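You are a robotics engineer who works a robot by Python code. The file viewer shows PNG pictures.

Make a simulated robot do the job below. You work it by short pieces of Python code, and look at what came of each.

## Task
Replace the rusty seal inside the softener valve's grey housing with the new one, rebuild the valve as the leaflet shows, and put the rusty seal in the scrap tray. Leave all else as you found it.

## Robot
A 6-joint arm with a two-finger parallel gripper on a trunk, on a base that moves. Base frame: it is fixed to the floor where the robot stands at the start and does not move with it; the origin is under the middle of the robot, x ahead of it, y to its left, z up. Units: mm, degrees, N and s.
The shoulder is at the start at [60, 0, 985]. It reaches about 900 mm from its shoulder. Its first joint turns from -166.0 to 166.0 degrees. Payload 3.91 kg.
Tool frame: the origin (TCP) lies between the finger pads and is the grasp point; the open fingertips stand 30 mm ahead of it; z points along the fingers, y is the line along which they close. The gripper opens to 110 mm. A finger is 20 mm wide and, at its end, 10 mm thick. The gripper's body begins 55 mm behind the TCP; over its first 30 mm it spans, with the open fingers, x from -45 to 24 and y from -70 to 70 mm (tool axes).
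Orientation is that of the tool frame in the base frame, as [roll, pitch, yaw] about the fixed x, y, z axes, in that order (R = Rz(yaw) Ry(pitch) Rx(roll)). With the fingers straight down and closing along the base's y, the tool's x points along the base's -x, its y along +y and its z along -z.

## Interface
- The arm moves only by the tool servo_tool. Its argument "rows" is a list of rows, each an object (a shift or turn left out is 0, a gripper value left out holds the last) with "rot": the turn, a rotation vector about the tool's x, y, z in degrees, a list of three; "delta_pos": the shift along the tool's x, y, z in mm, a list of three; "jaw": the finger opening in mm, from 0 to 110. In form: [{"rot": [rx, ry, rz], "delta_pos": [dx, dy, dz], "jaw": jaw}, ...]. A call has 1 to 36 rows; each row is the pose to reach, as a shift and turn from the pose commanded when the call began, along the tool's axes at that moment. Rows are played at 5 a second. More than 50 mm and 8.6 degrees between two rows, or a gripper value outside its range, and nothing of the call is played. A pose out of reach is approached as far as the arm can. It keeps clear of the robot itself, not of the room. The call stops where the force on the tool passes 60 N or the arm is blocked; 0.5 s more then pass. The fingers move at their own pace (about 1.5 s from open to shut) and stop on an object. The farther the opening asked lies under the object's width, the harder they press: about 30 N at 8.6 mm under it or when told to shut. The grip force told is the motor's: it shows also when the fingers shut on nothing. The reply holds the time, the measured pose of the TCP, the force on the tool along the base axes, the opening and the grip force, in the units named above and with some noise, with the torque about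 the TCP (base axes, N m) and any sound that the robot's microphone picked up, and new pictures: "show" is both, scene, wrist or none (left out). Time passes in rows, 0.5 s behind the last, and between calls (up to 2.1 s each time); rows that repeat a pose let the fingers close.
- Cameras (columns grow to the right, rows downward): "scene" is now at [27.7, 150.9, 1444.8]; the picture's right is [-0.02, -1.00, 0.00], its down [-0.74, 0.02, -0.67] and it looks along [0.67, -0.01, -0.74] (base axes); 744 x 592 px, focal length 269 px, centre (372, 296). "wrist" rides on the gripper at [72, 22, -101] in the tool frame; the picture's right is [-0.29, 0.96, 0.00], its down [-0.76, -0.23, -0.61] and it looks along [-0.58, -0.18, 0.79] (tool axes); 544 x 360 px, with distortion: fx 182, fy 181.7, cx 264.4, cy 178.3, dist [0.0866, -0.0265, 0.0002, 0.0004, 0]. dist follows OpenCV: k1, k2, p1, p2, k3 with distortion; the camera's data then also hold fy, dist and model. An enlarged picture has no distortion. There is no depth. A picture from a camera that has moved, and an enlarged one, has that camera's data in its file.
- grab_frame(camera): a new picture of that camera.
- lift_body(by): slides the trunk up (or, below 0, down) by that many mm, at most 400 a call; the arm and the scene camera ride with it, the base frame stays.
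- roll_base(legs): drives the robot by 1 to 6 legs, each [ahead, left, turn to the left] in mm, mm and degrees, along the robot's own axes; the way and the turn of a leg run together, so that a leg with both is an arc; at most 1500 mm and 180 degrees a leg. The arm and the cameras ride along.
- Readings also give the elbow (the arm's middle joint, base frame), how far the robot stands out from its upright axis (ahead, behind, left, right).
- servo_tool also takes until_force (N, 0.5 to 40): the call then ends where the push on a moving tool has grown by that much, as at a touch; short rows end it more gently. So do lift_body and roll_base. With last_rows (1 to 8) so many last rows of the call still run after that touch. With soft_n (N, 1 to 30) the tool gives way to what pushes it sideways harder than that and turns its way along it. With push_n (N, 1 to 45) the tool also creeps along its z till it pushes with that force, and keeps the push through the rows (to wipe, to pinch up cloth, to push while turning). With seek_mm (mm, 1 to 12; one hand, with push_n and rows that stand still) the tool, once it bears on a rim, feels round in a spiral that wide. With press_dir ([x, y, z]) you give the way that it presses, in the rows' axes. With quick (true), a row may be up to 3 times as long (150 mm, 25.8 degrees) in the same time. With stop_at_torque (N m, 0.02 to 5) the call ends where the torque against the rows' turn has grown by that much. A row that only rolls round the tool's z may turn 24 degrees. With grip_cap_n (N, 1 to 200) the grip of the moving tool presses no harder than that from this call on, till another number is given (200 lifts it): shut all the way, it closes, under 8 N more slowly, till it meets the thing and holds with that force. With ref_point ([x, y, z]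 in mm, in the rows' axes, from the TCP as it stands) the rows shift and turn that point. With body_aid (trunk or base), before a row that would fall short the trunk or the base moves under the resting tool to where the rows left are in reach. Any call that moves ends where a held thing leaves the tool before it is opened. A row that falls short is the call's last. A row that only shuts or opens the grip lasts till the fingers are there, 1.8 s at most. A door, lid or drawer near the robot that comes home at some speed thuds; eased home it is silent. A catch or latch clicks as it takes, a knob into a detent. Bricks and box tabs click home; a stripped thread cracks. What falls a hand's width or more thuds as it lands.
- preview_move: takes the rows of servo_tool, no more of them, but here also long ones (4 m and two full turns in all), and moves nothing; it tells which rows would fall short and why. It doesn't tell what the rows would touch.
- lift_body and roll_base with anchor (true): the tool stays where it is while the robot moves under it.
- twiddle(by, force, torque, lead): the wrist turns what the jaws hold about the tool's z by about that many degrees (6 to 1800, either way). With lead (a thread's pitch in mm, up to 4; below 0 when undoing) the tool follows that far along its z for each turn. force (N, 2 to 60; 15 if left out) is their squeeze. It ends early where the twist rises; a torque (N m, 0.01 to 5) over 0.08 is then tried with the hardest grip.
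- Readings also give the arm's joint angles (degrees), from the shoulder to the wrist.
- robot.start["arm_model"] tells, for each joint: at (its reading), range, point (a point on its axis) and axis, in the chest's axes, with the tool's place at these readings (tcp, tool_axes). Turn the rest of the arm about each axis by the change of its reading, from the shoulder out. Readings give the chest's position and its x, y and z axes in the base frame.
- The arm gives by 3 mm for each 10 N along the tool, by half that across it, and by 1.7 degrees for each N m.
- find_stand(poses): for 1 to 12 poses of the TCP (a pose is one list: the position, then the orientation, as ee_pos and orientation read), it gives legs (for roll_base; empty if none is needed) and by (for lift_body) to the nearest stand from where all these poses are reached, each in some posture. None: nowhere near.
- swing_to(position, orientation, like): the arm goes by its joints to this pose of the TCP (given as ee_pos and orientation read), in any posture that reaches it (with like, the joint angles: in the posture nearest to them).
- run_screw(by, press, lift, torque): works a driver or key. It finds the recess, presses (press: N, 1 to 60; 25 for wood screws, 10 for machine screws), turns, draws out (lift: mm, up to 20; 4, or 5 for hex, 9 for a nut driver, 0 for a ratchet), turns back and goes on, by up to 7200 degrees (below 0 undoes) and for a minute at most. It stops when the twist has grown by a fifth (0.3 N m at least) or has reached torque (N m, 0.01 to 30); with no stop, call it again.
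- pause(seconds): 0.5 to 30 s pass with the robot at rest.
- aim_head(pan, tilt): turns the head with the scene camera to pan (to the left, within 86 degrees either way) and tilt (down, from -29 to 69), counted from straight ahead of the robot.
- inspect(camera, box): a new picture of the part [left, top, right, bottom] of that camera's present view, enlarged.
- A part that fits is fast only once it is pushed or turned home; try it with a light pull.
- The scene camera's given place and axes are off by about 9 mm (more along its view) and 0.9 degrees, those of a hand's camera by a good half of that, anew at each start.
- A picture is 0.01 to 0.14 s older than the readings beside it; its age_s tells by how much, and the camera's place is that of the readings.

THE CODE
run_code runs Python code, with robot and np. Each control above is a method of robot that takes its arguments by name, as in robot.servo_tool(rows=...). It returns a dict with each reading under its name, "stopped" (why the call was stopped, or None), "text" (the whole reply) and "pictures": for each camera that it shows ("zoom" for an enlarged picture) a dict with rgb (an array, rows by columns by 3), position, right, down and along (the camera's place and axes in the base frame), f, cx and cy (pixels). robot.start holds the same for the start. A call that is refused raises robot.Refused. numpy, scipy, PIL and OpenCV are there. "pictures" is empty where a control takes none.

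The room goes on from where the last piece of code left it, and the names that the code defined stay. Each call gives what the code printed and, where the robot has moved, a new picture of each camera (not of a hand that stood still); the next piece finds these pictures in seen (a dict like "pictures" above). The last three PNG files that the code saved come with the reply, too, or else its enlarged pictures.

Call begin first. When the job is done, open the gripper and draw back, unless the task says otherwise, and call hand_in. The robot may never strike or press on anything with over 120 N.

Request:
begin()

```text
The code runs in /workdir/runs/start0.
time: 0.0
ee_pos: [292.8, -267.1, 1122.7]
orientation: [180.0, 0.0, 180.0]
wrist_force: [0.0, 0.4, 0.6]
wrist_torque: [-0.02, -0.01, 0.05]
opening: 109.8
grip_force: 0.0
joint angles: [48.9, 7.7, 0.0, 80.9, 0.0, 91.4, -48.9]
elbow: [69.3, -16.6, 1350.2]
trunk travel left (down, up): [-425.0, 165.0]
robot x, y, heading: [1.1, 1.4, -0.0]
stands out: [348.0, 296.0, 296.0, 338.0]
chest position: [0.3, 0.2, 985.1]
chest axes: [[1.0, 0.0, -0.0001], [0.0, 1.0, 0.0], [0.0001, 0.0, 1.0]]
head pan, tilt: [-1.3, 47.8]
at 0 s; pictures: scene, wrist
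```

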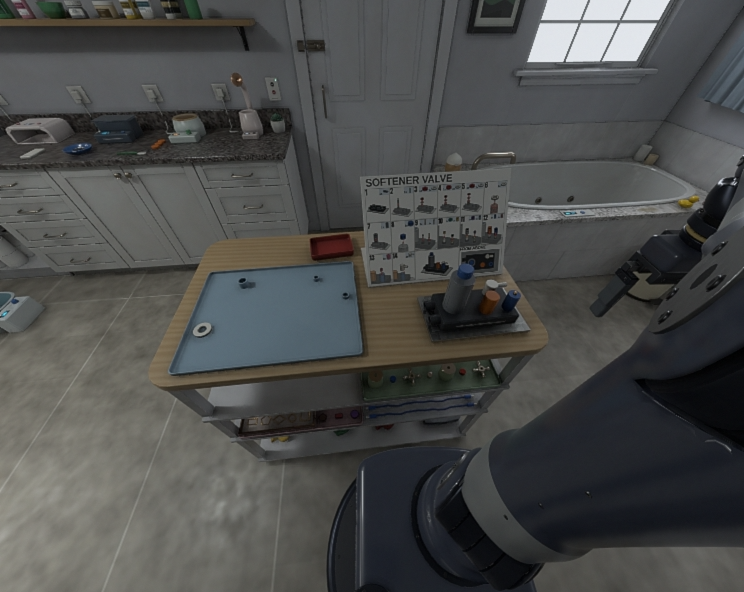

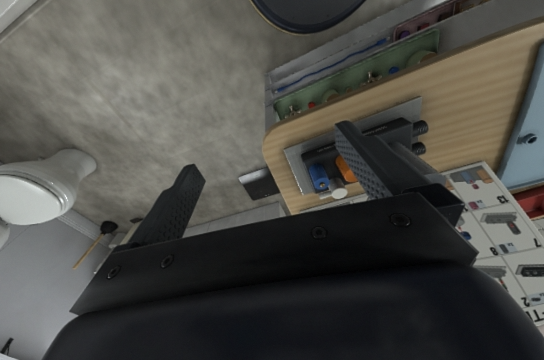

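```python
from PIL import Image
import json
print(robot.start.keys())
print(robot.start["arm_model"])
def save(p,name): Image.fromarray(p['rgb']).save(name)
r=robot.inspect(camera="scene",box=[355,160,515,290]); save(r['pictures']['zoom'],'a.png'); print(r['text']); print({k:v for k,v in r['pictures']['zoom'].items() if k!='rgb'}, r['pictures']['zoom']['rgb'].shape)
r=robot.inspect(camera="scene",box=[410,250,540,350]); save(r['pictures']['zoom'],'b.png')
r=robot.inspect(camera="scene",box=[160,225,380,385]); save(r['pictures']['zoom'],'c.png')
```

```text
dict_keys(['stopped', 'text', 'time', 'ee_pos', 'orientation', 'wrist_force', 'wrist_torque', 'opening', 'grip_force', 'joint angles', 'elbow', 'trunk travel left (down, up)', 'robot x, y, heading', 'stands out', 'chest position', 'chest axes', 'head pan, tilt', 'pictures', 'arm_model'])
{'at': [48.89, 7.68, 0.0, 80.94, -0.01, 91.37, -48.88], 'range': [[-164.0, 164.0], [-84.0, 118.0], [0.0, 0.0], [2.0, 152.0], [-164.0, 164.0], [-115.0, 115.0], [-172.0, 172.0]], 'point': [[59.9, 0.0, -165.5], [59.9, 0.0, 0.2], [69.5, -11.0, 108.4], [72.3, -14.3, 364.9], [143.5, -95.8, 337.5], [293.7, -267.9, 343.0], [293.7, -267.9, 273.0]], 'axis': [[0.0001, 0.0, -1.0], [0.7534, 0.6576, 0.0001], [0.0, 0.0, 0.0], [0.7534, 0.6576, 0.0001], [0.6574, -0.7532, 0.0241], [0.7534, 0.6576, 0.0], [0.0001, -0.0001, -1.0]], 'slides': [False, False, False, False, False, False, False], 'tcp': [293.7, -267.9, 138.0], 'tool_axes': [[-1.0, 0.0, -0.0001], [0.0, 1.0, -0.0001], [0.0001, -0.0001, -1.0]]}
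4.55 times; it has an f, cx and cy of its own
{'position': array([  27.7,  150.9, 1444.8]), 'right': array([-0.0221, -0.9998,  0.    ]), 'down': array([-0.7412,  0.0164, -0.6711]), 'along': array([ 0.671 , -0.0148, -0.7413]), 'f': 1224.1, 'cx': 85.1, 'cy': 619.3, 'age_s': 0.137} (592, 744, 3)
at 0 s; pictures: a.png, b.png, c.png
```

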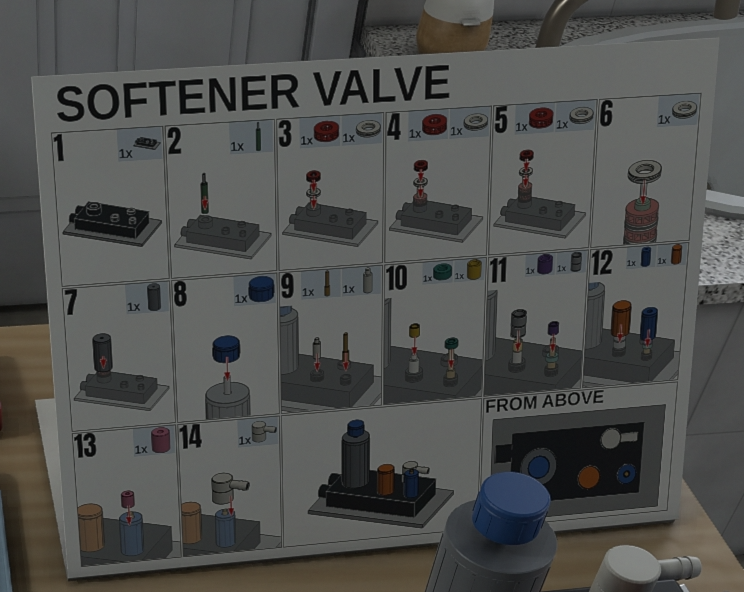

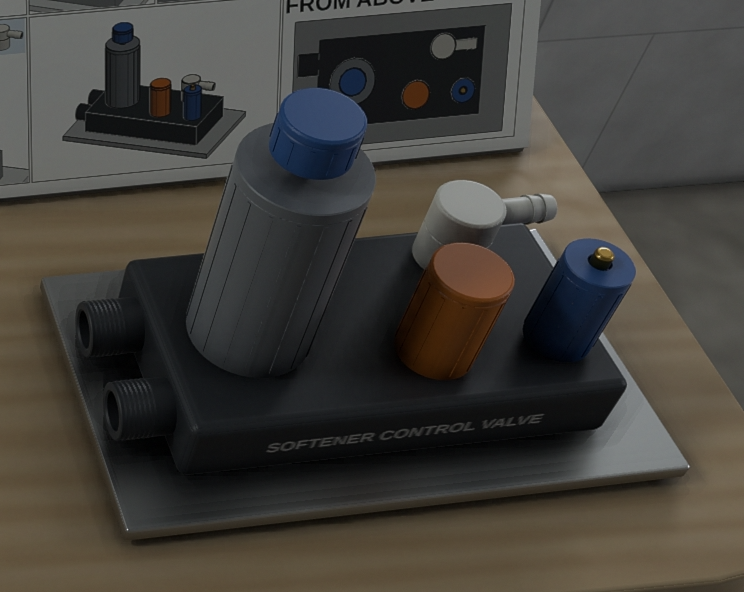

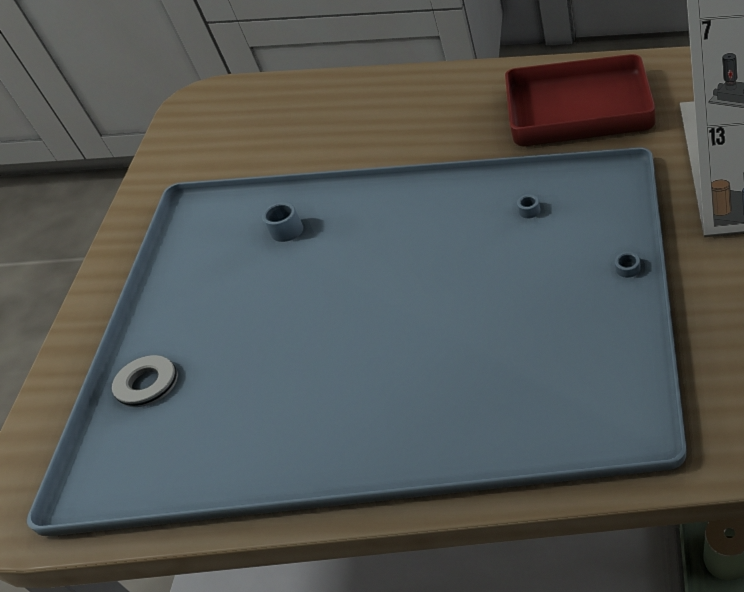

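```python
def zoom(cam,box,name,gain=1.0):
    r=robot.inspect(camera=cam,box=list(box)); p=r['pictures']['zoom']
    im=np.clip(p['rgb'].astype(float)*gain,0,255).astype(np.uint8)
    Image.fromarray(im).save(name); return p
zoom('scene',[362,182,442,245],'a.png',1.8)
zoom('scene',[432,178,512,241],'b.png',1.8)
zoom('scene',[415,235,505,290],'c.png',1.8)
```

```text
at 0 s; pictures: a.png, b.png, c.png
```

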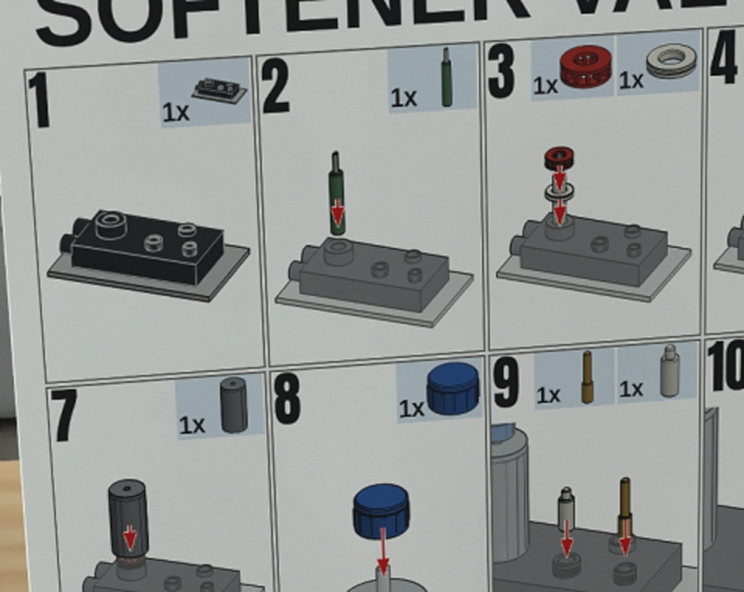

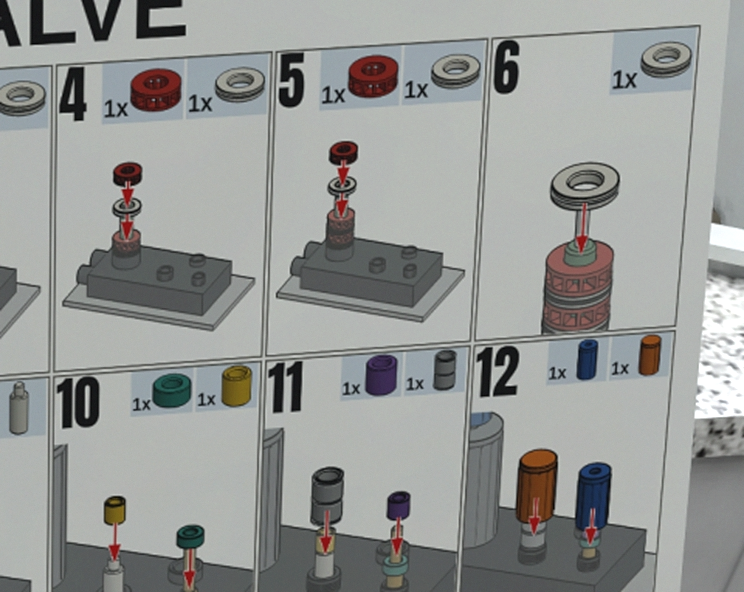

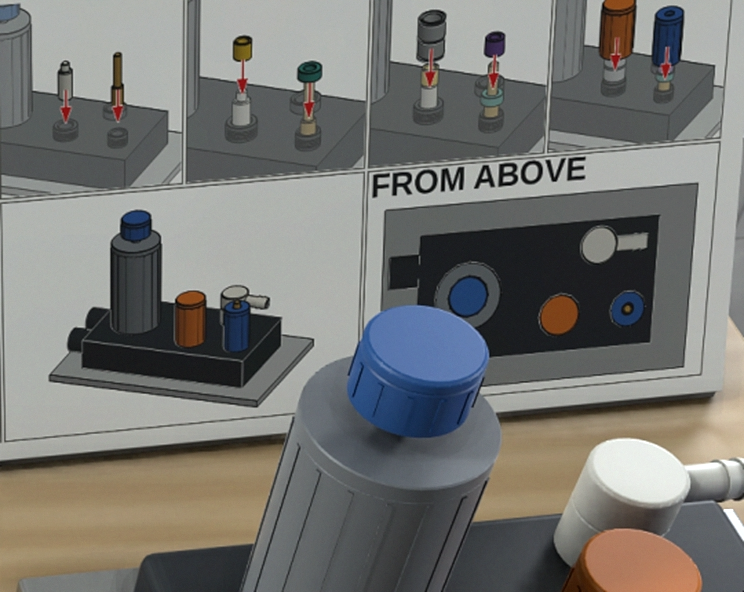

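```python
import cv2
from scipy.spatial.transform import Rotation as Rot
from scipy.optimize import least_squares
np.set_printoptions(precision=2,suppress=True,linewidth=160)
def ray(p,u,v):
    if 'dist' in p and p['dist'] is not None and np.any(p['dist']):
        K=np.array([[p['f'],0,p['cx']],[0,p.get('fy',p['f']),p['cy']],[0,0,1.]])
        x,y=cv2.undistortPoints(np.array([[[u,v]]],float),K,np.array(p['dist'],float))[0,0]
    else:
        x=(u-p['cx'])/p['f']; y=(v-p['cy'])/p.get('fy',p['f'])
    d=np.array(p['along'])+x*np.array(p['right'])+y*np.array(p['down'])
    return np.array(p['position'],float), d/np.linalg.norm(d)
def onz(p,u,v,z):
    o,d=ray(p,u,v); return o+d*(z-o[2])/d[2]
def tri(rays):
    A=np.zeros((3,3));b=np.zeros(3)
    for o,d in rays:
        M=np.eye(3)-np.outer(d,d);A+=M;b+=M@o
    X=np.linalg.solve(A,b)
    return X,[float(np.linalg.norm(np.cross(X-o,d))) for o,d in rays]
S0=robot.start['pictures']['scene'];W0=robot.start['pictures']['wrist']
print({k:v for k,v in W0.items() if k!='rgb'})
Z0v=zoom('scene',[410,250,540,350],'a.png',1.5)
Z0w=zoom('wrist',[270,85,440,215],'b.png',1.3)
print({k:v for k,v in Z0w.items() if k!='rgb'})
```

```text
{'position': array([ 223.2, -246.3, 1222.9]), 'right': array([ 0.29,  0.96, -0.  ]), 'down': array([ 0.76, -0.23,  0.61]), 'along': array([ 0.58, -0.18, -0.79]), 'f': 182.0, 'cx': 264.4, 'cy': 178.3, 'fy': 181.7, 'dist': array([ 0.09, -0.03,  0.  ,  0.  ,  0.  ]), 'model': 'radial', 'age_s': 0.138}
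{'position': array([ 223.2, -246.3, 1222.9]), 'right': array([ 0.29,  0.96, -0.  ]), 'down': array([ 0.76, -0.23,  0.61]), 'along': array([ 0.58, -0.18, -0.79]), 'f': 508.6, 'cx': 31.9, 'cy': 255.9, 'age_s': 0.138}
at 0 s; pictures: a.png, b.png
```

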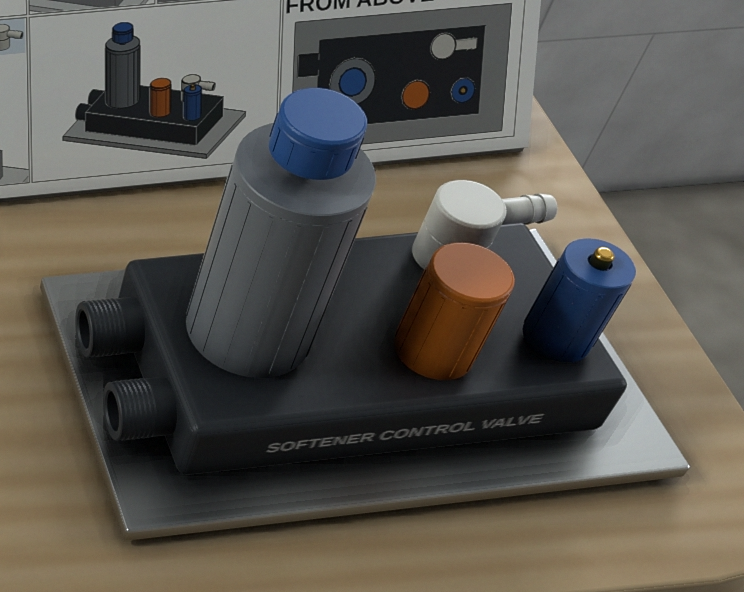

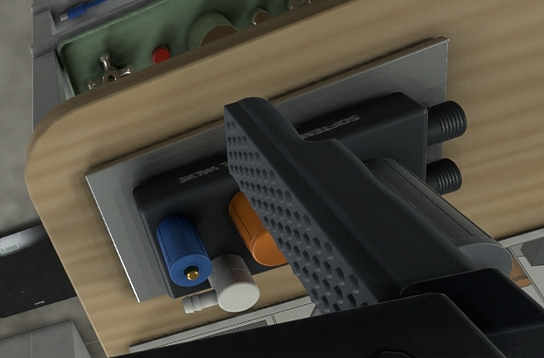

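```python
for n,a,b in [('brass',(603,255),(192,273)),('FR',(689,467),(85,176)),('FL',(128,534),(448,39)),('white',(470,203),(238,297)),('BR',(533,230),(139,301))]:
    print(n,*tri([ray(Z0v,*a),ray(Z0w,*b)]))
```

```text
brass [ 461.17 -206.85  964.09] [3.196561818312892, 3.1965618183126403]
FR [ 414.62 -262.02  878.09] [0.3955513218745836, 0.39555132187448067]
FL [390.9   -8.65 868.08] [1.0463677949464825, 1.0463677949467083]
white [ 513.18 -173.56  943.5 ] [3.3336941870965147, 3.3336941870965946]
BR [ 560.67 -244.22  875.25] [2.806510648952194, 2.8065106489520426]
at 0 s; pictures: none, as the robot has not moved
```

```python
Z0t=zoom('scene',[160,225,380,385],'c.png',1.3)
r=robot.roll_base(legs=[[-20,130,0]]); print(r['text'])
Z1v=zoom('scene',[450,245,590,355],'a.png',1.5)
```

```text
time: 1.3
ee_pos: [274.4, -137.3, 1122.4]
orientation: [180.0, 0.0, -179.9]
wrist_force: [1.0, -0.4, -0.1]
wrist_torque: [0.01, 0.01, 0.02]
opening: 109.8
grip_force: 0.0
joint angles: [48.9, 7.7, 0.0, 80.9, 0.0, 91.3, -48.9]
elbow: [51.4, 116.4, 1350.4]
trunk travel left (down, up): [-425.0, 165.0]
robot x, y, heading: [-23.6, 132.5, -0.0]
stands out: [349.0, 296.0, 296.0, 339.0]
chest position: [-20.0, 130.0, 985.7]
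chest axes: [[1.0, 0.0019, -0.0002], [-0.0019, 1.0, 0.0006], [0.0002, -0.0006, 1.0]]
head pan, tilt: [-1.3, 47.8]
at 1 s; pictures: scene, wrist, c.png, a.png
```

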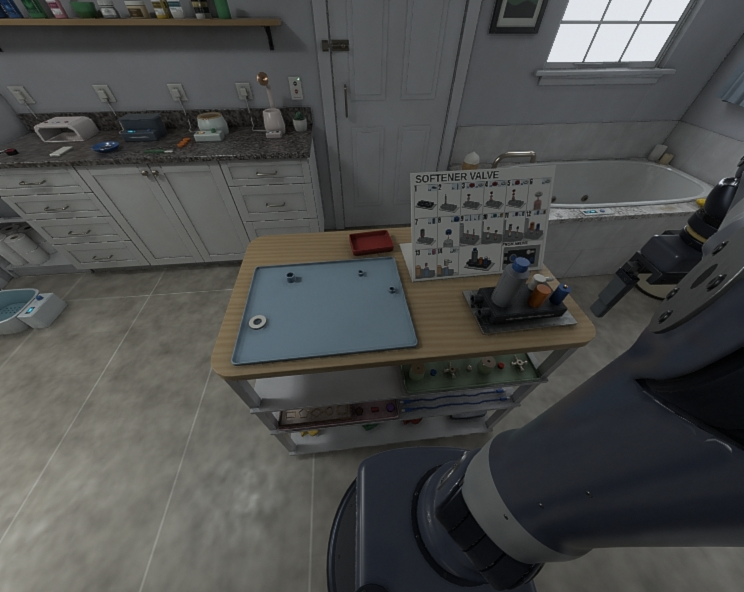

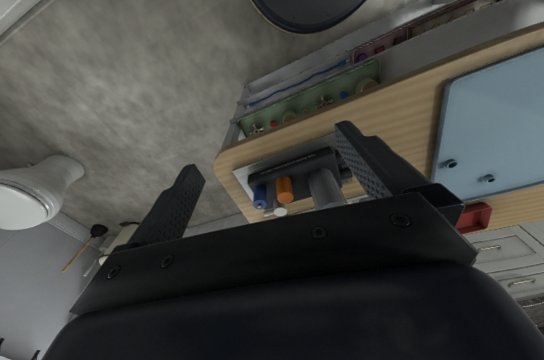

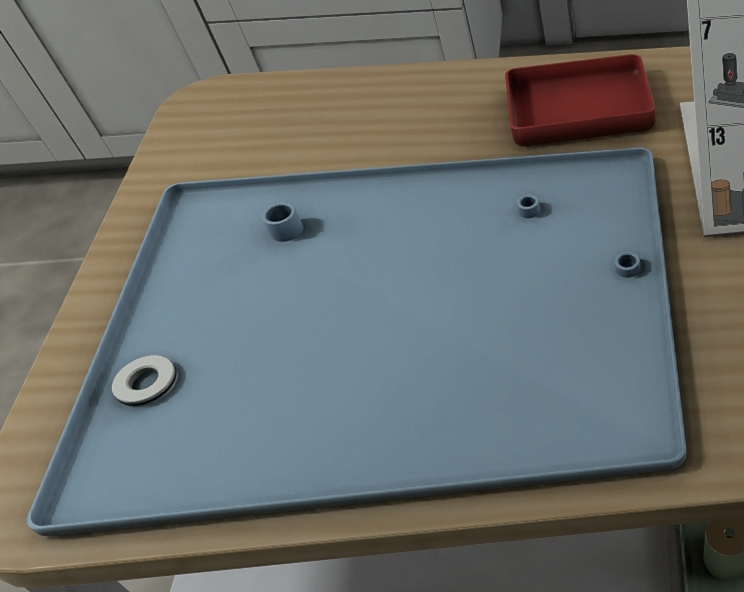

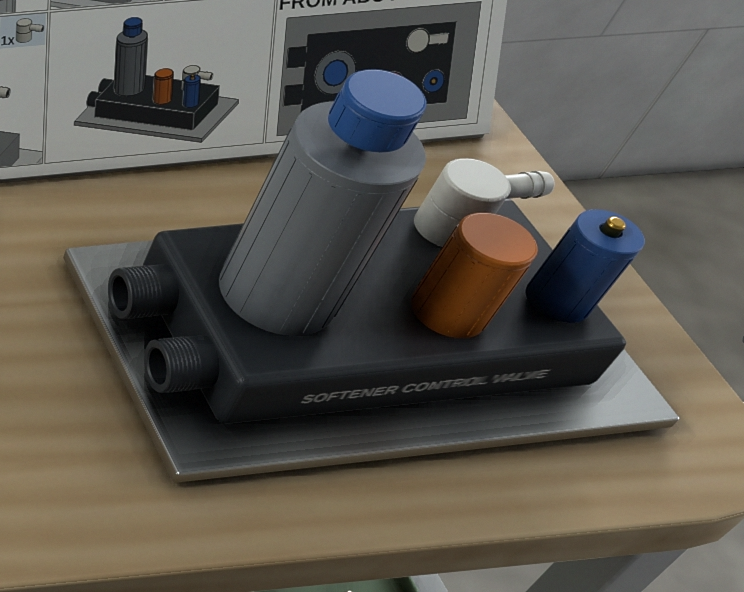

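```python
def Rof(o): return Rot.from_euler('xyz',o,degrees=True).as_matrix()
def eul(R): return Rot.from_matrix(R).as_euler('xyz',degrees=True)
rs=[robot.pause(seconds=0.5) for i in range(6)]
for r in rs: print(r['ee_pos'],r['orientation'],r['wrist_force'],r['time'])
r=robot.grab_frame(camera='wrist'); print(r.keys()); print(r['text']); 
p=r['pictures']['wrist']; print(repr(p['position'].tolist()),p['right'].tolist(),p['dist'].tolist())
print('cap',*tri([ray(Z0v,320,116),ray(Z1v,386,96)]))
print('brass',*tri([ray(Z0v,603,255),ray(Z1v,615,224)]))
print('FR',*tri([ray(Z0v,689,467),ray(Z1v,679,419)]))
```

```text
[273.5, -136.0, 1122.2] [180.0, 0.0, -179.9] [-0.2, 0.7, 1.2] 1.9
[273.5, -136.1, 1122.2] [180.0, 0.0, -179.9] [0.1, 0.2, 0.6] 2.4
[273.5, -136.1, 1122.1] [180.0, 0.0, -179.9] [-0.3, 0.2, -0.7] 2.9
[273.5, -136.1, 1122.1] [180.0, 0.0, -179.9] [-0.4, -0.5, -0.4] 3.4
[273.5, -136.1, 1122.1] [180.0, 0.0, -179.9] [0.5, -0.3, -0.6] 3.9
[273.5, -136.1, 1122.1] [180.0, 0.0, -179.9] [0.0, 0.1, -1.3] 4.4
dict_keys(['stopped', 'text', 'taken', 'pictures'])
taken
[201.0, -115.1, 1223.8] [0.2893, 0.9572, -0.0002] [0.0866, -0.0265, 0.0002, 0.0004, 0.0]
cap [ 455.05  -61.03 1054.55] [0.8854497760231282, 0.8854497760228148]
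brass [ 455.26 -200.46  974.5 ] [0.5661764845699158, 0.5661764845699302]
FR [ 410.32 -257.7   883.9 ] [0.6650084814783946, 0.6650084814786161]
at 4 s; pictures: scene, wrist
```

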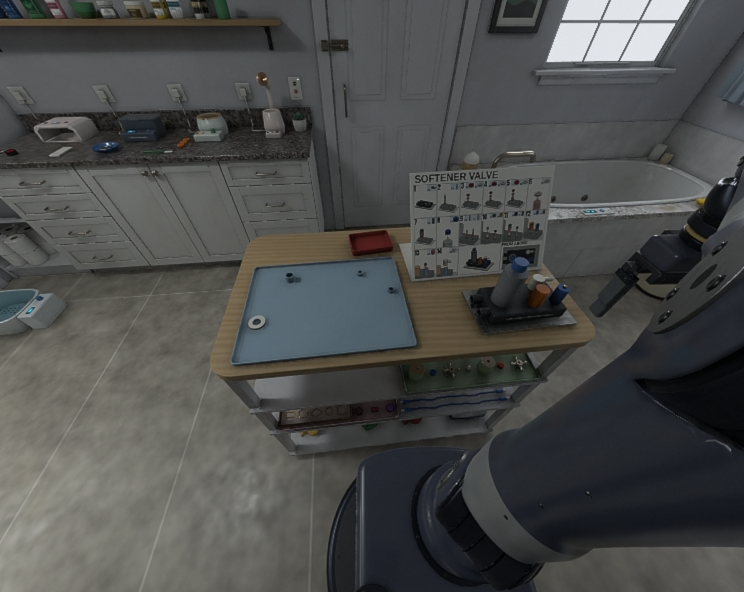

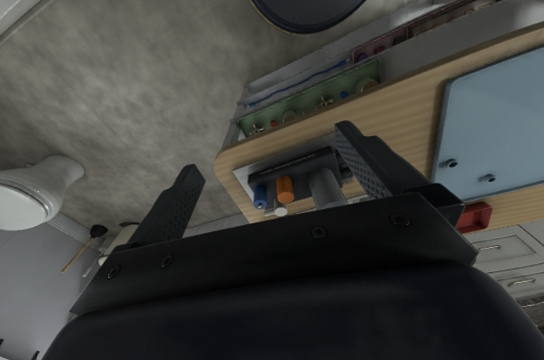

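```python
class St: pass
S=St(); S.r=rs[-1]; S.log=[]
def upd(r):
    if 'ee_pos' in r: S.r=r
    return r
def cur(): return np.array(S.r['ee_pos'],float),Rof(S.r['orientation'])
def down(yaw=0):  # yaw 0: tool x along -x of base
    return Rot.from_euler('z',yaw,degrees=True).as_matrix()@np.diag([-1.,1,-1])
def brief(r,tag=''):
    print(tag,'p',r['ee_pos'],'o',r['orientation'],'F',r['wrist_force'],'T',r['wrist_torque'],'open',r['opening'],'grip',r['grip_force'],'stop',r['stopped'],*[l for l in r['text'].split('\n') if any(k in l.lower() for k in('sound','heard','microph','short','felt','sank'))])
def mkrows(p,R=None,step=30,astep=6,jaw=None,hold=0,ease=True):
    p0,R0=cur()
    if R is None: R=R0
    d=R0.T@(np.array(p,float)-p0); rv=Rot.from_matrix(R0.T@R).as_rotvec(degrees=True)
    n=max(1,int(np.ceil(max(np.linalg.norm(d)/step,np.linalg.norm(rv)/astep))))
    ts=[(i+1)/n for i in range(n)]
    if ease and n>=3 and n<=33: ts=[0.4/n]+ts[:-1]+[1-0.35/n,1]
    ts+= [1]*hold
    rows=[]
    for t in ts:
        row={'delta_pos':(d*t).tolist(),'rot':(rv*t).tolist()}
        if jaw is not None: row['jaw']=jaw
        rows.append(row)
    return rows
def go(p,R=None,step=30,astep=6,jaw=None,hold=1,fix=True,tag='go',quiet=False,**kw):
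    if R is None: R=cur()[1]
    p=np.array(p,float)
    for it in range(6):
        rows=mkrows(p,R,step,astep,jaw,hold)
        full=len(rows)<=36
        r=upd(robot.servo_tool(rows=rows[:36],**kw))
        if r['stopped'] or full: break
    if fix and not r['stopped']:
        for it in range(2):
            p0,R0=cur()
            if np.linalg.norm(p0-p)>0.35 or np.linalg.norm(Rot.from_matrix(R0.T@R).as_rotvec(degrees=True))>0.2:
                if np.linalg.norm(p0-p)>8: break
                r=upd(robot.servo_tool(rows=mkrows(p,R,step,astep,jaw,1),**kw))
                if r['stopped']: break
    if not quiet: brief(r,tag)
    return r
def jaw(w,n=2,**kw):
    r=upd(robot.servo_tool(rows=[{'jaw':w}]*n,**kw)); brief(r,'jaw'); return r
def wz(box,name=None,gain=1.0):
    r=robot.inspect(camera='wrist',box=list(box)); p=r['pictures']['zoom']
    p=dict(p); p['tp'],p['tR']=cur()
    if name: Image.fromarray(np.clip(p['rgb'].astype(float)*gain,0,255).astype(np.uint8)).save(name)
    return p
def wfull():
    p=dict(robot.grab_frame(camera='wrist')['pictures']['wrist']); p['tp'],p['tR']=cur(); return p
go([380,-65,1130],down(0))
print(S.r['text'])
```

```text
go p [378.7, -65.5, 1130.1] o [180.0, 0.0, -179.9] F [0.4, 0.2, 0.7] T [0.0, 0.03, 0.01] open 109.8 grip 0.1 stop None
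time: 7.2
ee_pos: [378.7, -65.5, 1130.1]
orientation: [180.0, 0.0, -179.9]
wrist_force: [0.4, 0.2, 0.7]
wrist_torque: [0.0, 0.03, 0.01]
opening: 109.8
grip_force: 0.1
joint angles: [30.3, 13.3, 0.0, 73.5, 0.0, 93.2, -30.3]
elbow: [85.4, 103.8, 1345.3]
joints allow a turn about the tool's z of: [200.0, -140.0]
trunk travel left (down, up): [-425.0, 165.0]
robot x, y, heading: [-23.6, 132.6, -0.0]
stands out: [451.0, 296.0, 296.0, 296.0]
chest position: [-19.7, 130.7, 984.9]
chest axes: [[1.0, 0.0019, -0.0003], [-0.0019, 1.0, -0.0001], [0.0003, 0.0001, 1.0]]
head pan, tilt: [-1.3, 47.8]
at 7 s; pictures: scene, wrist
```

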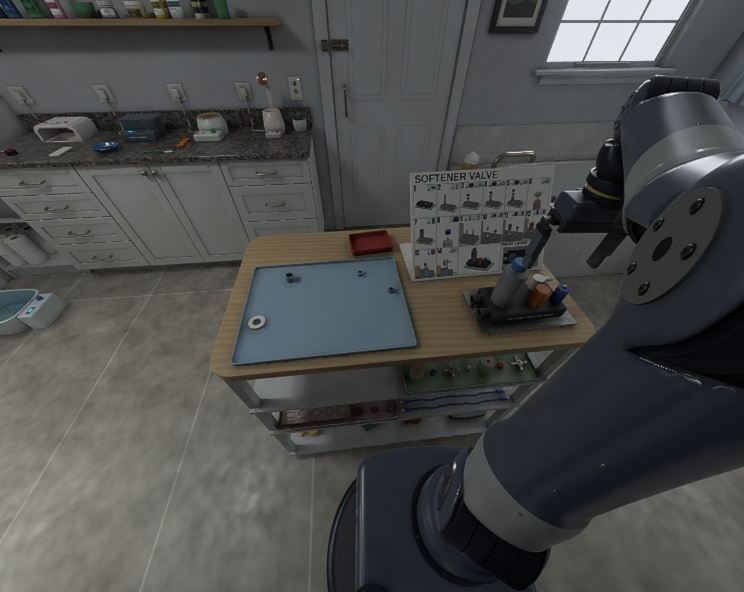

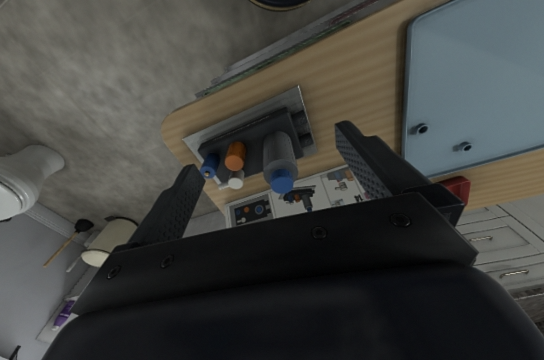

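```python
for i in range(3): brief(upd(robot.pause(seconds=0.5)))
r=upd(robot.servo_tool(rows=[{'delta_pos':[-10,0,0]}]));brief(r,'m10')
for i in range(3): brief(upd(robot.pause(seconds=0.5)))
r=upd(robot.servo_tool(rows=[{'delta_pos':[-1,0,0]}]));brief(r,'m1')
for i in range(2): brief(upd(robot.pause(seconds=0.5)))
r=upd(robot.servo_tool(rows=[{'delta_pos':[1,0,0]}]));brief(r,'m-1')
for i in range(2): brief(upd(robot.pause(seconds=0.5)))
r=upd(robot.servo_tool(rows=[{'delta_pos':[10,0,0]}]));brief(r,'m-10')
for i in range(2): brief(upd(robot.pause(seconds=0.5)))
```

```text
p [378.7, -65.5, 1130.1] o [180.0, 0.0, -179.9] F [0.0, 1.0, 0.7] T [0.0, 0.01, 0.04] open 109.8 grip 0.0 stop None
 p [378.8, -65.5, 1130.1] o [180.0, 0.0, -179.9] F [0.4, -0.4, 0.0] T [0.02, -0.01, 0.0] open 109.8 grip 0.1 stop None
 p [378.8, -65.4, 1130.1] o [180.0, 0.0, -179.9] F [-0.5, -1.0, 0.2] T [-0.02, -0.02, 0.04] open 109.8 grip 0.0 stop None
m10 p [388.8, -64.6, 1130.1] o [-179.8, 0.0, 179.6] F [-0.1, 0.5, -0.8] T [0.03, -0.02, 0.0] open 109.8 grip 0.0 stop None
 p [388.8, -64.6, 1130.1] o [-179.8, 0.0, 179.6] F [-0.3, 0.3, -0.7] T [0.03, -0.02, 0.03] open 109.8 grip 0.1 stop None
 p [388.8, -64.6, 1130.0] o [-179.8, 0.0, 179.6] F [-0.5, -0.1, 0.2] T [0.01, 0.0, -0.01] open 109.8 grip 0.1 stop None
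 p [388.8, -64.6, 1130.1] o [-179.8, 0.0, 179.6] F [0.2, 0.1, -0.5] T [0.01, 0.0, 0.01] open 109.8 grip 0.1 stop None
m1 p [389.1, -64.5, 1129.8] o [-179.8, 0.0, 179.6] F [0.7, 0.8, -0.1] T [0.0, 0.0, 0.02] open 109.8 grip 0.0 stop None
 p [389.7, -65.9, 1130.0] o [-179.8, 0.0, 179.6] F [-0.1, -0.2, 0.1] T [0.01, 0.01, 0.0] open 109.8 grip 0.0 stop None
 p [389.6, -65.9, 1130.0] o [-179.8, 0.0, 179.6] F [0.4, 0.3, 0.5] T [0.02, 0.02, -0.01] open 109.8 grip 0.0 stop None
m-1 p [389.0, -65.2, 1130.0] o [-179.8, 0.0, 179.6] F [-1.5, 0.0, -0.1] T [0.0, 0.0, -0.03] open 109.8 grip 0.1 stop None
 p [388.9, -65.3, 1130.0] o [-179.8, 0.0, 179.6] F [0.0, 0.5, -0.4] T [0.0, -0.03, 0.02] open 109.8 grip 0.0 stop None
 p [388.9, -65.2, 1130.0] o [-179.8, 0.0, 179.6] F [0.6, -0.2, 0.5] T [-0.01, 0.03, -0.01] open 109.8 grip 0.1 stop None
m-10 p [378.4, -64.2, 1130.0] o [-179.8, 0.0, 179.6] F [0.8, 0.3, 0.3] T [0.04, -0.04, 0.01] open 109.8 grip 0.1 stop None
 p [378.5, -64.0, 1130.3] o [-179.8, 0.0, 179.6] F [-0.1, 1.0, 0.1] T [0.0, -0.01, 0.0] open 109.8 grip 0.1 stop None
 p [378.6, -64.1, 1130.2] o [-179.8, 0.0, 179.6] F [-0.5, -0.3, -0.4] T [-0.01, 0.03, 0.03] open 109.8 grip 0.0 stop None
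at 16 s; pictures: scene, wrist
```

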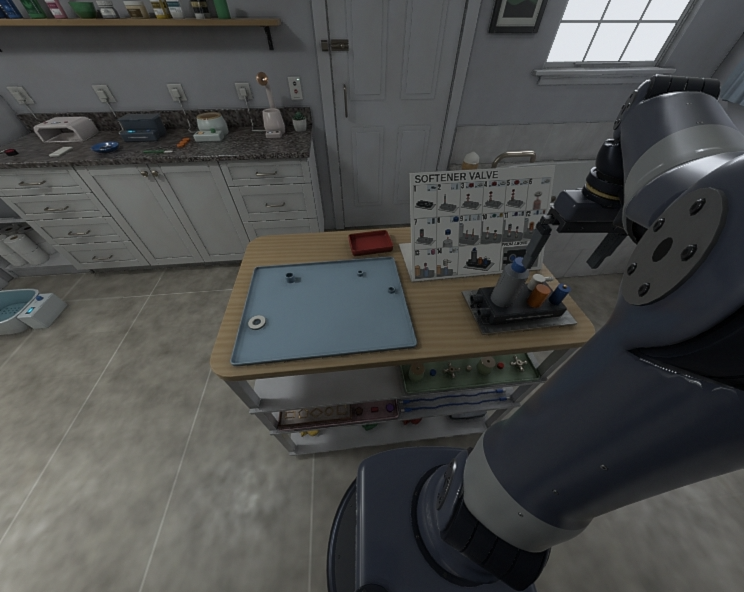

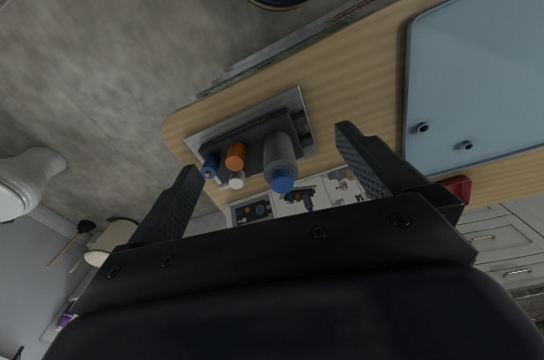

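```python
S.cp=np.array([378.9,-64.9,1130.1]); S.cR=Rof([-179.9,0,179.8])
def sync(a=1.0):
    p,R=cur(); S.cp=S.cp+a*(p-S.cp)
    S.cR=S.cR@Rot.from_rotvec(a*Rot.from_matrix(S.cR.T@R).as_rotvec()).as_matrix()
def mkrows(p,R,step=30,astep=6,jaw=None,hold=0,ease=True):
    p0,R0=S.cp,S.cR
    d=R0.T@(np.array(p,float)-p0); rv=Rot.from_matrix(R0.T@R).as_rotvec(degrees=True)
    n=max(1,int(np.ceil(max(np.linalg.norm(d)/step,np.linalg.norm(rv)/astep))))
    ts=[(i+1)/n for i in range(n)]
    if ease and n>=3 and n<=32: ts=[0.4/n]+ts[:-1]+[1-0.35/n,1]
    ts+= [1]*hold
    rows=[]
    for t in ts:
        row={'delta_pos':(d*t).tolist(),'rot':(rv*t).tolist()}
        if jaw is not None: row['jaw']=jaw
        rows.append(row)
    return rows
def play(rows,**kw):
    r=upd(robot.servo_tool(rows=rows,**kw))
    last=rows[-1]
    if r['stopped'] or any(k in kw for k in('push_n','soft_n','seek_mm')): sync()
    else:
        S.cp=S.cp+S.cR@np.array(last.get('delta_pos',[0,0,0]),float)
        S.cR=S.cR@Rot.from_rotvec(last.get('rot',[0,0,0]),degrees=True).as_matrix()
        if np.linalg.norm(cur()[0]-S.cp)>6: print('!! off',cur()[0]-S.cp)
    return r
def go(p,R=None,step=30,astep=6,jaw=None,hold=1,tag='go',quiet=False,learn=0.25,**kw):
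    if R is None: R=S.cR
    p=np.array(p,float)
    for it in range(8):
        rows=mkrows(p,R,step,astep,jaw,hold)
        full=len(rows)<=36
        r=play(rows[:36],**kw)
        if r['stopped'] or full: break
    if learn and not r['stopped'] and np.linalg.norm(r['wrist_force'][:2])<3 and np.linalg.norm(cur()[0]-S.cp)<3: sync(learn)
    if not quiet: brief(r,tag)
    return r
S1=seen['scene']
print('leaf TL',*tri([ray(S0,360.5,176.5),ray(S1,409,173)]))
print('leaf BL',*tri([ray(S0,368,287),ray(S1,412,281)]))
print('leaf TR',*tri([ray(S0,512,168),ray(S1,555,164)]))
print('leaf BR',onz(S1,544,269,872))
for n,uv in [('seal',(145,379)),('sock big',(281,215)),('sock1',(528,202)),('sock2',(628,261)),('trayFL',(30,527)),('trayFR',(686,460)),('trayBR',(651,151)),('trayBL',(170,186))]:
    print(n,onz(Z0t,*uv,882))
for uv in [(507,70),(640,56),(655,112),(513,130)]: print('scrap',onz(Z0t,*uv,895))
```

```text
leaf TL [ 749.04  165.78 1125.33] [0.38370291593138633, 0.38370291593117506]
leaf BL [578.   150.6  877.45] [0.6199014431206179, 0.6199014431206306]
leaf TR [ 802.98 -264.88 1122.86] [0.923225904327267, 0.9232259043274476]
leaf BR [ 629.74 -274.39  872.  ]
seal [431.84 571.3  882.  ]
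sock big [605.62 521.65 882.  ]
sock1 [617.33 306.38 882.  ]
sock2 [543.98 214.13 882.  ]
trayFL [313.56 599.94 882.  ]
trayFR [354.15 165.33 882.  ]
trayBR [684.22 198.56 882.  ]
trayBL [645.47 633.52 882.  ]
scrap [797.37 346.67 895.  ]
scrap [818.6  212.76 895.  ]
scrap [726.22 195.13 895.  ]
scrap [702.12 328.41 895.  ]
at 16 s; pictures: none, as the robot has not moved
```

```python
def ori(yaw=0,tilt=0,roll=0):
    # tilt>0: fingers lean away from the robot (toward -tool x)
    return down(yaw)@Rot.from_euler('y',-tilt,degrees=True).as_matrix()@Rot.from_euler('x',roll,degrees=True).as_matrix()
print(ori(0,20)[:,2])
views=[]
def tiles():
    out=[]
    for l in (60,200,340):
        for t in (10,115):
            out.append(wz([l,t,l+181,t+120]))
    return out
poses=[([440,-60,1120],ori(0)),([460,-60,1120],ori(45)),([460,-60,1120],ori(-45)),([420,-100,1130],ori(0,25)),([420,40,1110],ori(-25,25)),([430,-170,1110],ori(35,25)),([480,-20,1140],ori(0,0,18)),([470,-100,1140],ori(10,10,-18))]
for p,R in poses:
    r=go(p,R,hold=2)
    if r['stopped']: break
    upd(robot.pause(seconds=0.5))
    views.append(dict(tiles=tiles(),full=wfull()))
im=np.vstack([np.hstack([v['full']['rgb'] for v in views[i:i+2]]) for i in range(0,8,2)])
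Image.fromarray(im).save('a.png')
```

```text
[ 0.34  0.   -0.94]
go p [439.7, -59.4, 1119.8] o [179.9, -0.1, -180.0] F [-0.1, -0.5, -0.2] T [0.03, 0.01, -0.03] open 109.8 grip 0.0 stop None
go p [459.4, -60.9, 1119.8] o [179.9, 0.0, -135.0] F [-0.4, 0.7, -0.4] T [0.0, 0.03, -0.03] open 109.8 grip 0.0 stop None
go p [460.3, -60.3, 1119.6] o [179.7, -0.1, 135.0] F [-0.3, -0.2, 0.1] T [0.0, 0.0, 0.0] open 109.8 grip 0.0 stop None
go p [420.3, -101.2, 1130.5] o [179.9, 24.9, 179.9] F [0.4, 0.7, 0.6] T [0.02, -0.01, 0.0] open 109.8 grip 0.1 stop None
go p [419.8, 39.6, 1110.4] o [180.0, 25.1, 155.1] F [-0.7, -0.5, -0.3] T [0.0, -0.02, -0.03] open 109.8 grip 0.0 stop None
go p [429.6, -170.4, 1110.5] o [180.0, 25.0, -145.1] F [-0.2, 0.5, 0.2] T [0.01, 0.0, 0.02] open 109.8 grip 0.1 stop None
go p [479.4, -19.6, 1140.6] o [-162.0, 0.3, 179.9] F [1.2, 0.0, 0.1] T [0.02, -0.01, 0.02] open 109.8 grip 0.1 stop None
go p [469.0, -100.8, 1141.5] o [161.9, 10.2, -170.2] F [0.2, -0.3, 0.4] T [-0.03, -0.02, 0.0] open 109.8 grip 0.0 stop None
at 41 s; pictures: scene, wrist, a.png
```

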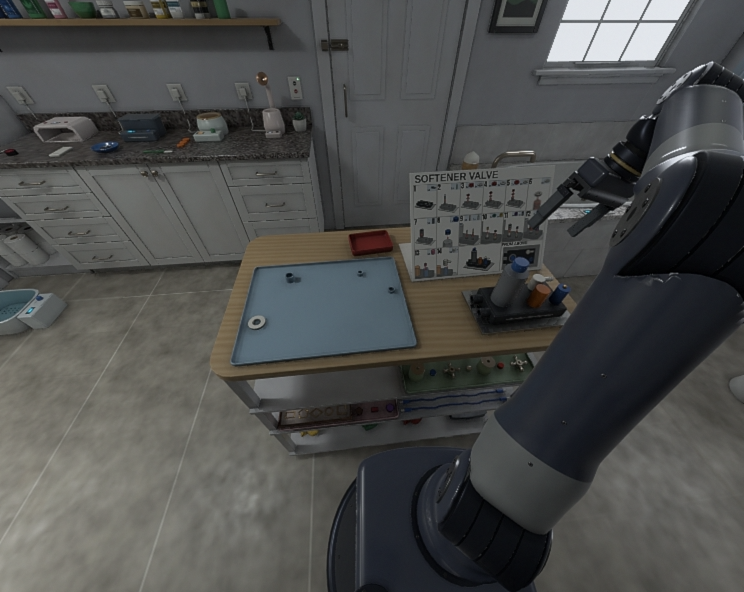

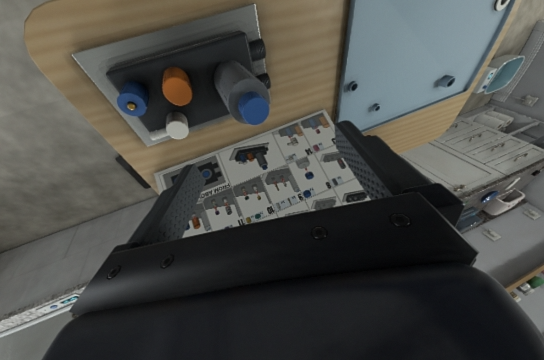

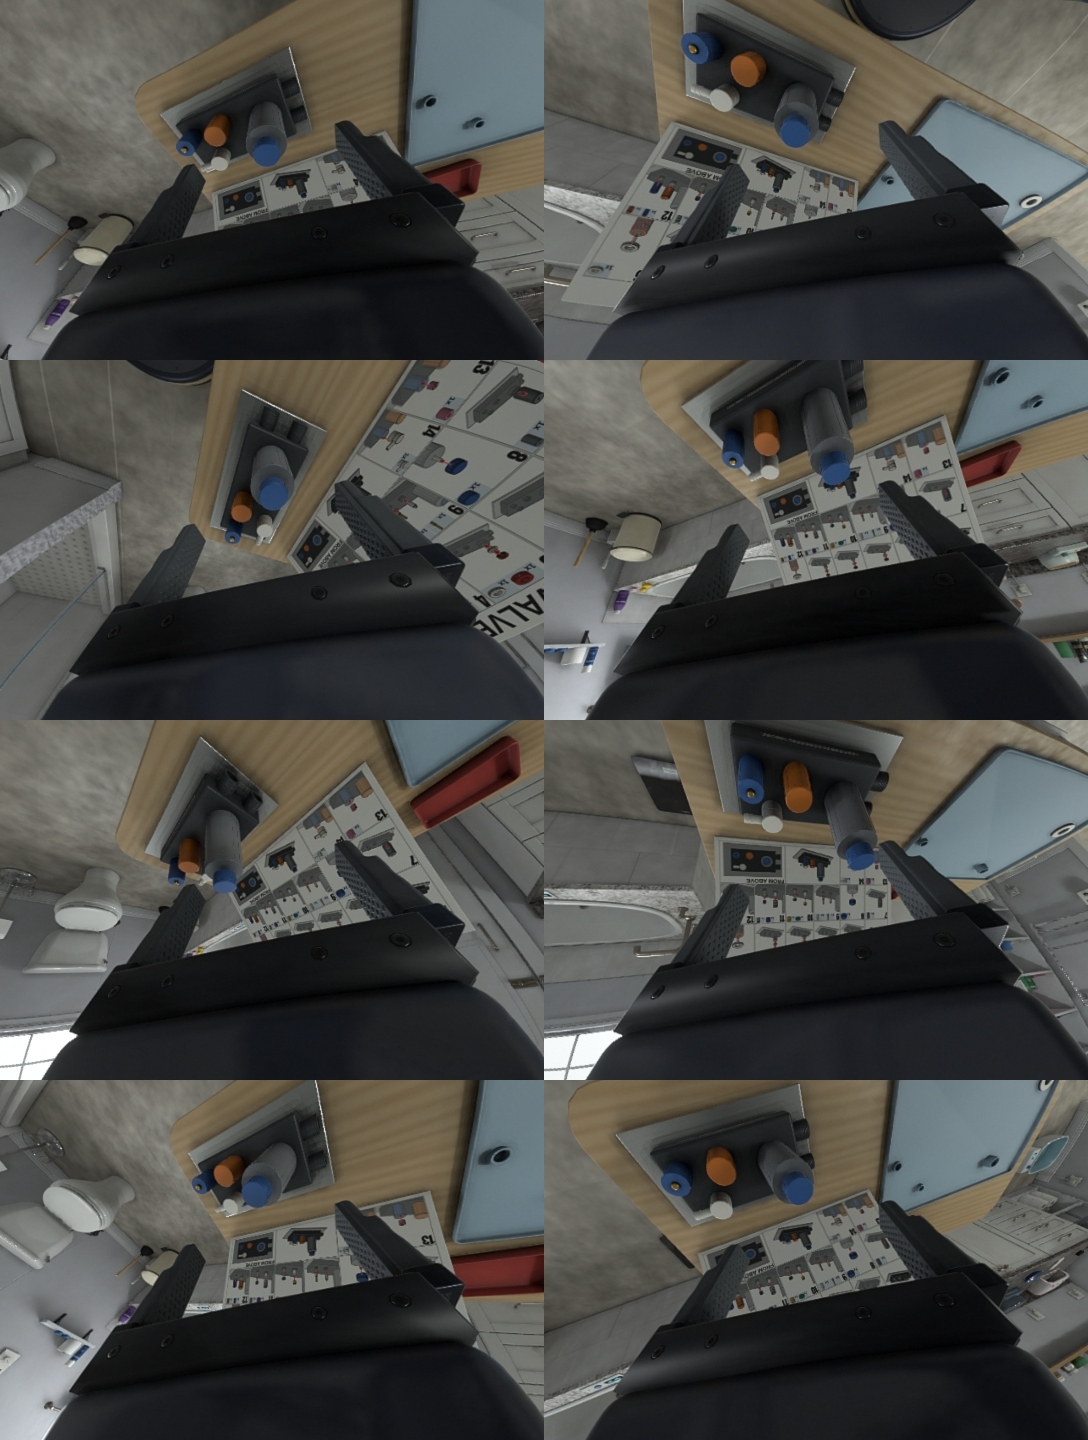

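```python
sift=cv2.SIFT_create(contrastThreshold=0.015)
def camR(p): 
    M=np.array([p['right'],p['down'],p['along']]).T; U,_,V=np.linalg.svd(M); return U@V
for v in views:
    xy=[];ds=[]
    for t in v['tiles']:
        g=cv2.cvtColor(t['rgb'],cv2.COLOR_RGB2GRAY)
        k,d=sift.detectAndCompute(g,None)
        if d is None: continue
        for kk,dd in zip(k,d):
            xy.append([(kk.pt[0]-t['cx'])/t['f'],(kk.pt[1]-t['cy'])/t['f']]); ds.append(dd)
    v['xy']=np.array(xy); v['ds']=np.array(ds); t=v['tiles'][0]; v['R']=camR(t); v['o']=np.array(t['position'])
    print(len(xy),t['f'],end='; ')
M=[]
for i in range(len(views)):
  for j in range(i+1,len(views)):
    a,b=views[i],views[j]
    da=np.c_[a['xy'],np.ones(len(a['xy']))]@a['R'].T; db=np.c_[b['xy'],np.ones(len(b['xy']))]@b['R'].T
    ms=cv2.BFMatcher().knnMatch(a['ds'],b['ds'],k=3)
    n=0
    for m in ms:
        m0=m[0]
        oth=[q for q in m[1:] if np.linalg.norm(b['xy'][q.trainIdx]-b['xy'][m0.trainIdx])>0.01]
        if oth and m0.distance>0.75*oth[0].distance: continue
        d1=da[m0.queryIdx]/np.linalg.norm(da[m0.queryIdx]); d2=db[m0.trainIdx]/np.linalg.norm(db[m0.trainIdx])
        if abs(d1@d2)>0.9995: continue
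        X,e=tri([(a['o'],d1),(b['o'],d2)])
        if e[0]<8 and 330<X[0]<850 and -320<X[1]<650 and 840<X[2]<1140 and (X-a['o'])@d1>170 and (X-b['o'])@d2>170:
            M.append((i,j,a['xy'][m0.queryIdx],b['xy'][m0.trainIdx],X)); n+=1
    print((i,j,n),end='')
I=np.array([m[0] for m in M]);J=np.array([m[1] for m in M]);A=np.array([np.r_[m[2],1] for m in M]);B=np.array([np.r_[m[3],1] for m in M])
VR=np.array([v['R'] for v in views]);VO=np.array([v['o'] for v in views])
def res(x,w=None):
    dR=Rot.from_rotvec(x[:3],degrees=True).as_matrix()
    Rv=VR@dR; Ov=VO+VR@x[3:6]
    if len(x)>6:
        e=x[6:].reshape(-1,6); Rv=Rot.from_rotvec(e[:,:3],degrees=True).as_matrix()@Rv; Ov=Ov+e[:,3:]
    d1=np.einsum('nij,nj->ni',Rv[I],A);d2=np.einsum('nij,nj->ni',Rv[J],B)
    d1/=np.linalg.norm(d1,axis=1)[:,None];d2/=np.linalg.norm(d2,axis=1)[:,None]
    b=Ov[J]-Ov[I]
    num=np.einsum('ni,ni->n',np.cross(d1,d2),b)
    den=np.sqrt(np.sum(np.cross(d1,b)**2,1)+np.sum(np.cross(d2,b)**2,1))
    r=num/den*540
    if len(x)>6: r=np.r_[r,(e[:,:3]/0.04).ravel(),(e[:,3:]/0.15).ravel()]
    return r
print('\nbefore',np.median(abs(res(np.zeros(6)))))
s=least_squares(res,np.zeros(6),loss='cauchy',f_scale=1.0); print(s.x,np.median(abs(s.fun)))
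s2=least_squares(res,np.r_[s.x,np.zeros(6*len(views))],loss='cauchy',f_scale=1.0); print(s2.x[:6],np.median(abs(s2.fun[:len(M)])));print(s2.x[6:].reshape(-1,6))
print(np.sqrt(np.diag(np.linalg.inv(s2.jac.T@s2.jac)))[:6])
```

```text
1456 567.8; 1871 567.8; 2332 567.8; 2990 567.8; 2457 567.8; 2773 567.8; 2172 567.8; 2514 567.8; (0, 1, 133)(0, 2, 119)(0, 3, 146)(0, 4, 87)(0, 5, 133)(0, 6, 125)(0, 7, 109)(1, 2, 97)(1, 3, 168)(1, 4, 127)(1, 5, 197)(1, 6, 182)(1, 7, 248)(2, 3, 117)(2, 4, 100)(2, 5, 107)(2, 6, 168)(2, 7, 160)(3, 4, 452)(3, 5, 286)(3, 6, 194)(3, 7, 242)(4, 5, 162)(4, 6, 187)(4, 7, 226)(5, 6, 170)(5, 7, 351)(6, 7, 167)
before 1.125839900918685
[-0.39 -0.33  0.48  0.58 -6.33  7.44] 0.580960342120105
[-0.21 -0.24  0.51  0.94 -4.51  6.16] 0.143705279994156
[[-0.01 -0.02  0.    0.83 -0.   -1.01]
 [ 0.03  0.05  0.01 -0.09  0.03  0.16]
 [ 0.05  0.03  0.03 -0.05  0.04 -2.14]
 [-0.07 -0.11 -0.07  0.02 -0.08 -2.29]
 [ 0.02 -0.04  0.01  0.1  -0.01  0.01]
 [-0.01  0.01 -0.02  0.03 -0.01  0.04]
 [ 0.   -0.    0.01  0.02  0.09 -0.01]
 [-0.02  0.13 -0.03 -0.06 -0.07 -0.11]]
[0.07 0.09 0.12 0.47 0.65 1.25]
at 41 s; pictures: none, as the robot has not moved
```

```python
ok=abs(s2.fun[:len(M)])<0.8
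I,J,A,B=I[ok],J[ok],A[ok],B[ok]; print(ok.sum())
def res2(x,sp,sr):
    r=res(x)[:len(I)]/0.3
    e=x[6:].reshape(-1,6)
    return np.r_[r,(e[:,:3]/sr).ravel(),(e[:,3:]/sp).ravel(),x[:3]/0.5,x[3:6]/4]
for sp,sr in [(0.3,0.05),(0.6,0.15),(1.0,0.3)]:
    s3=least_squares(res2,s2.x,args=(sp,sr)); print(sp,sr,s3.x[:6],np.sqrt(np.diag(np.linalg.inv(s3.jac.T@s3.jac)))[:6],np.std(s3.fun[:len(I)])); print(s3.x[6:].reshape(-1,6))
go([400,-60,1130],ori(0))
F110=[wz([160,140,240,200],'a.png',2),wz([310,100,390,160],'b.png',2)]
```

```text
4287
0.3 0.05 [-0.22 -0.28  0.43  1.45 -4.36  5.69] [0.04 0.05 0.05 0.29 0.44 0.83] 0.786293395025265
[[ 0.01 -0.06  0.03  0.5  -0.27 -0.54]
 [ 0.03  0.02  0.01 -0.32 -0.02  0.6 ]
 [ 0.03  0.04  0.03 -0.14  0.27 -1.26]
 [-0.05 -0.04 -0.02  0.26 -0.42 -1.09]
 [ 0.03 -0.01  0.03  0.22  0.13  0.74]
 [-0.03  0.02 -0.02  0.04  0.02  0.74]
 [-0.02 -0.02 -0.01 -0.1   0.42  0.72]
 [ 0.01  0.05 -0.03 -0.46 -0.14  0.09]]
0.6 0.15 [-0.2  -0.23  0.44  1.2  -3.99  4.98] [0.1  0.12 0.11 0.57 0.79 1.46] 0.7835459592255675
[[ 0.02 -0.09  0.04  0.28 -0.36 -0.77]
 [ 0.05 -0.01  0.02 -0.45 -0.09  0.57]
 [ 0.03  0.06  0.03 -0.11  0.32 -1.4 ]
 [-0.03 -0.08 -0.03  0.19 -0.58 -1.33]
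 [ 0.05  0.02  0.03  0.32  0.28  0.96]
 [-0.03  0.07 -0.06  0.25  0.08  1.1 ]
 [-0.03 -0.03 -0.   -0.11  0.48  0.71]
 [ 0.01  0.06 -0.03 -0.37 -0.12  0.17]]
1.0 0.3 [-0.16 -0.17  0.41  0.99 -3.48  3.93] [0.19 0.21 0.19 0.91 1.21 2.13] 0.783201310889723
[[ 0.01 -0.1   0.04  0.08 -0.38 -0.89]
 [ 0.07 -0.03  0.02 -0.65 -0.1   0.47]
 [ 0.01  0.08  0.02 -0.11  0.34 -1.5 ]
 [-0.   -0.09 -0.04  0.3  -0.77 -1.34]
 [ 0.06  0.02  0.01  0.38  0.44  1.06]
 [-0.01  0.1  -0.08  0.46 -0.    1.24]
 [-0.04 -0.05 -0.   -0.17  0.45  0.7 ]
 [ 0.02  0.07 -0.04 -0.29  0.02  0.25]]
go p [398.7, -59.3, 1130.2] o [179.9, 0.1, 180.0] F [-0.3, 0.9, 0.5] T [-0.02, -0.01, 0.01] open 109.8 grip 0.0 stop None
at 42 s; pictures: scene, wrist, a.png, b.png
```

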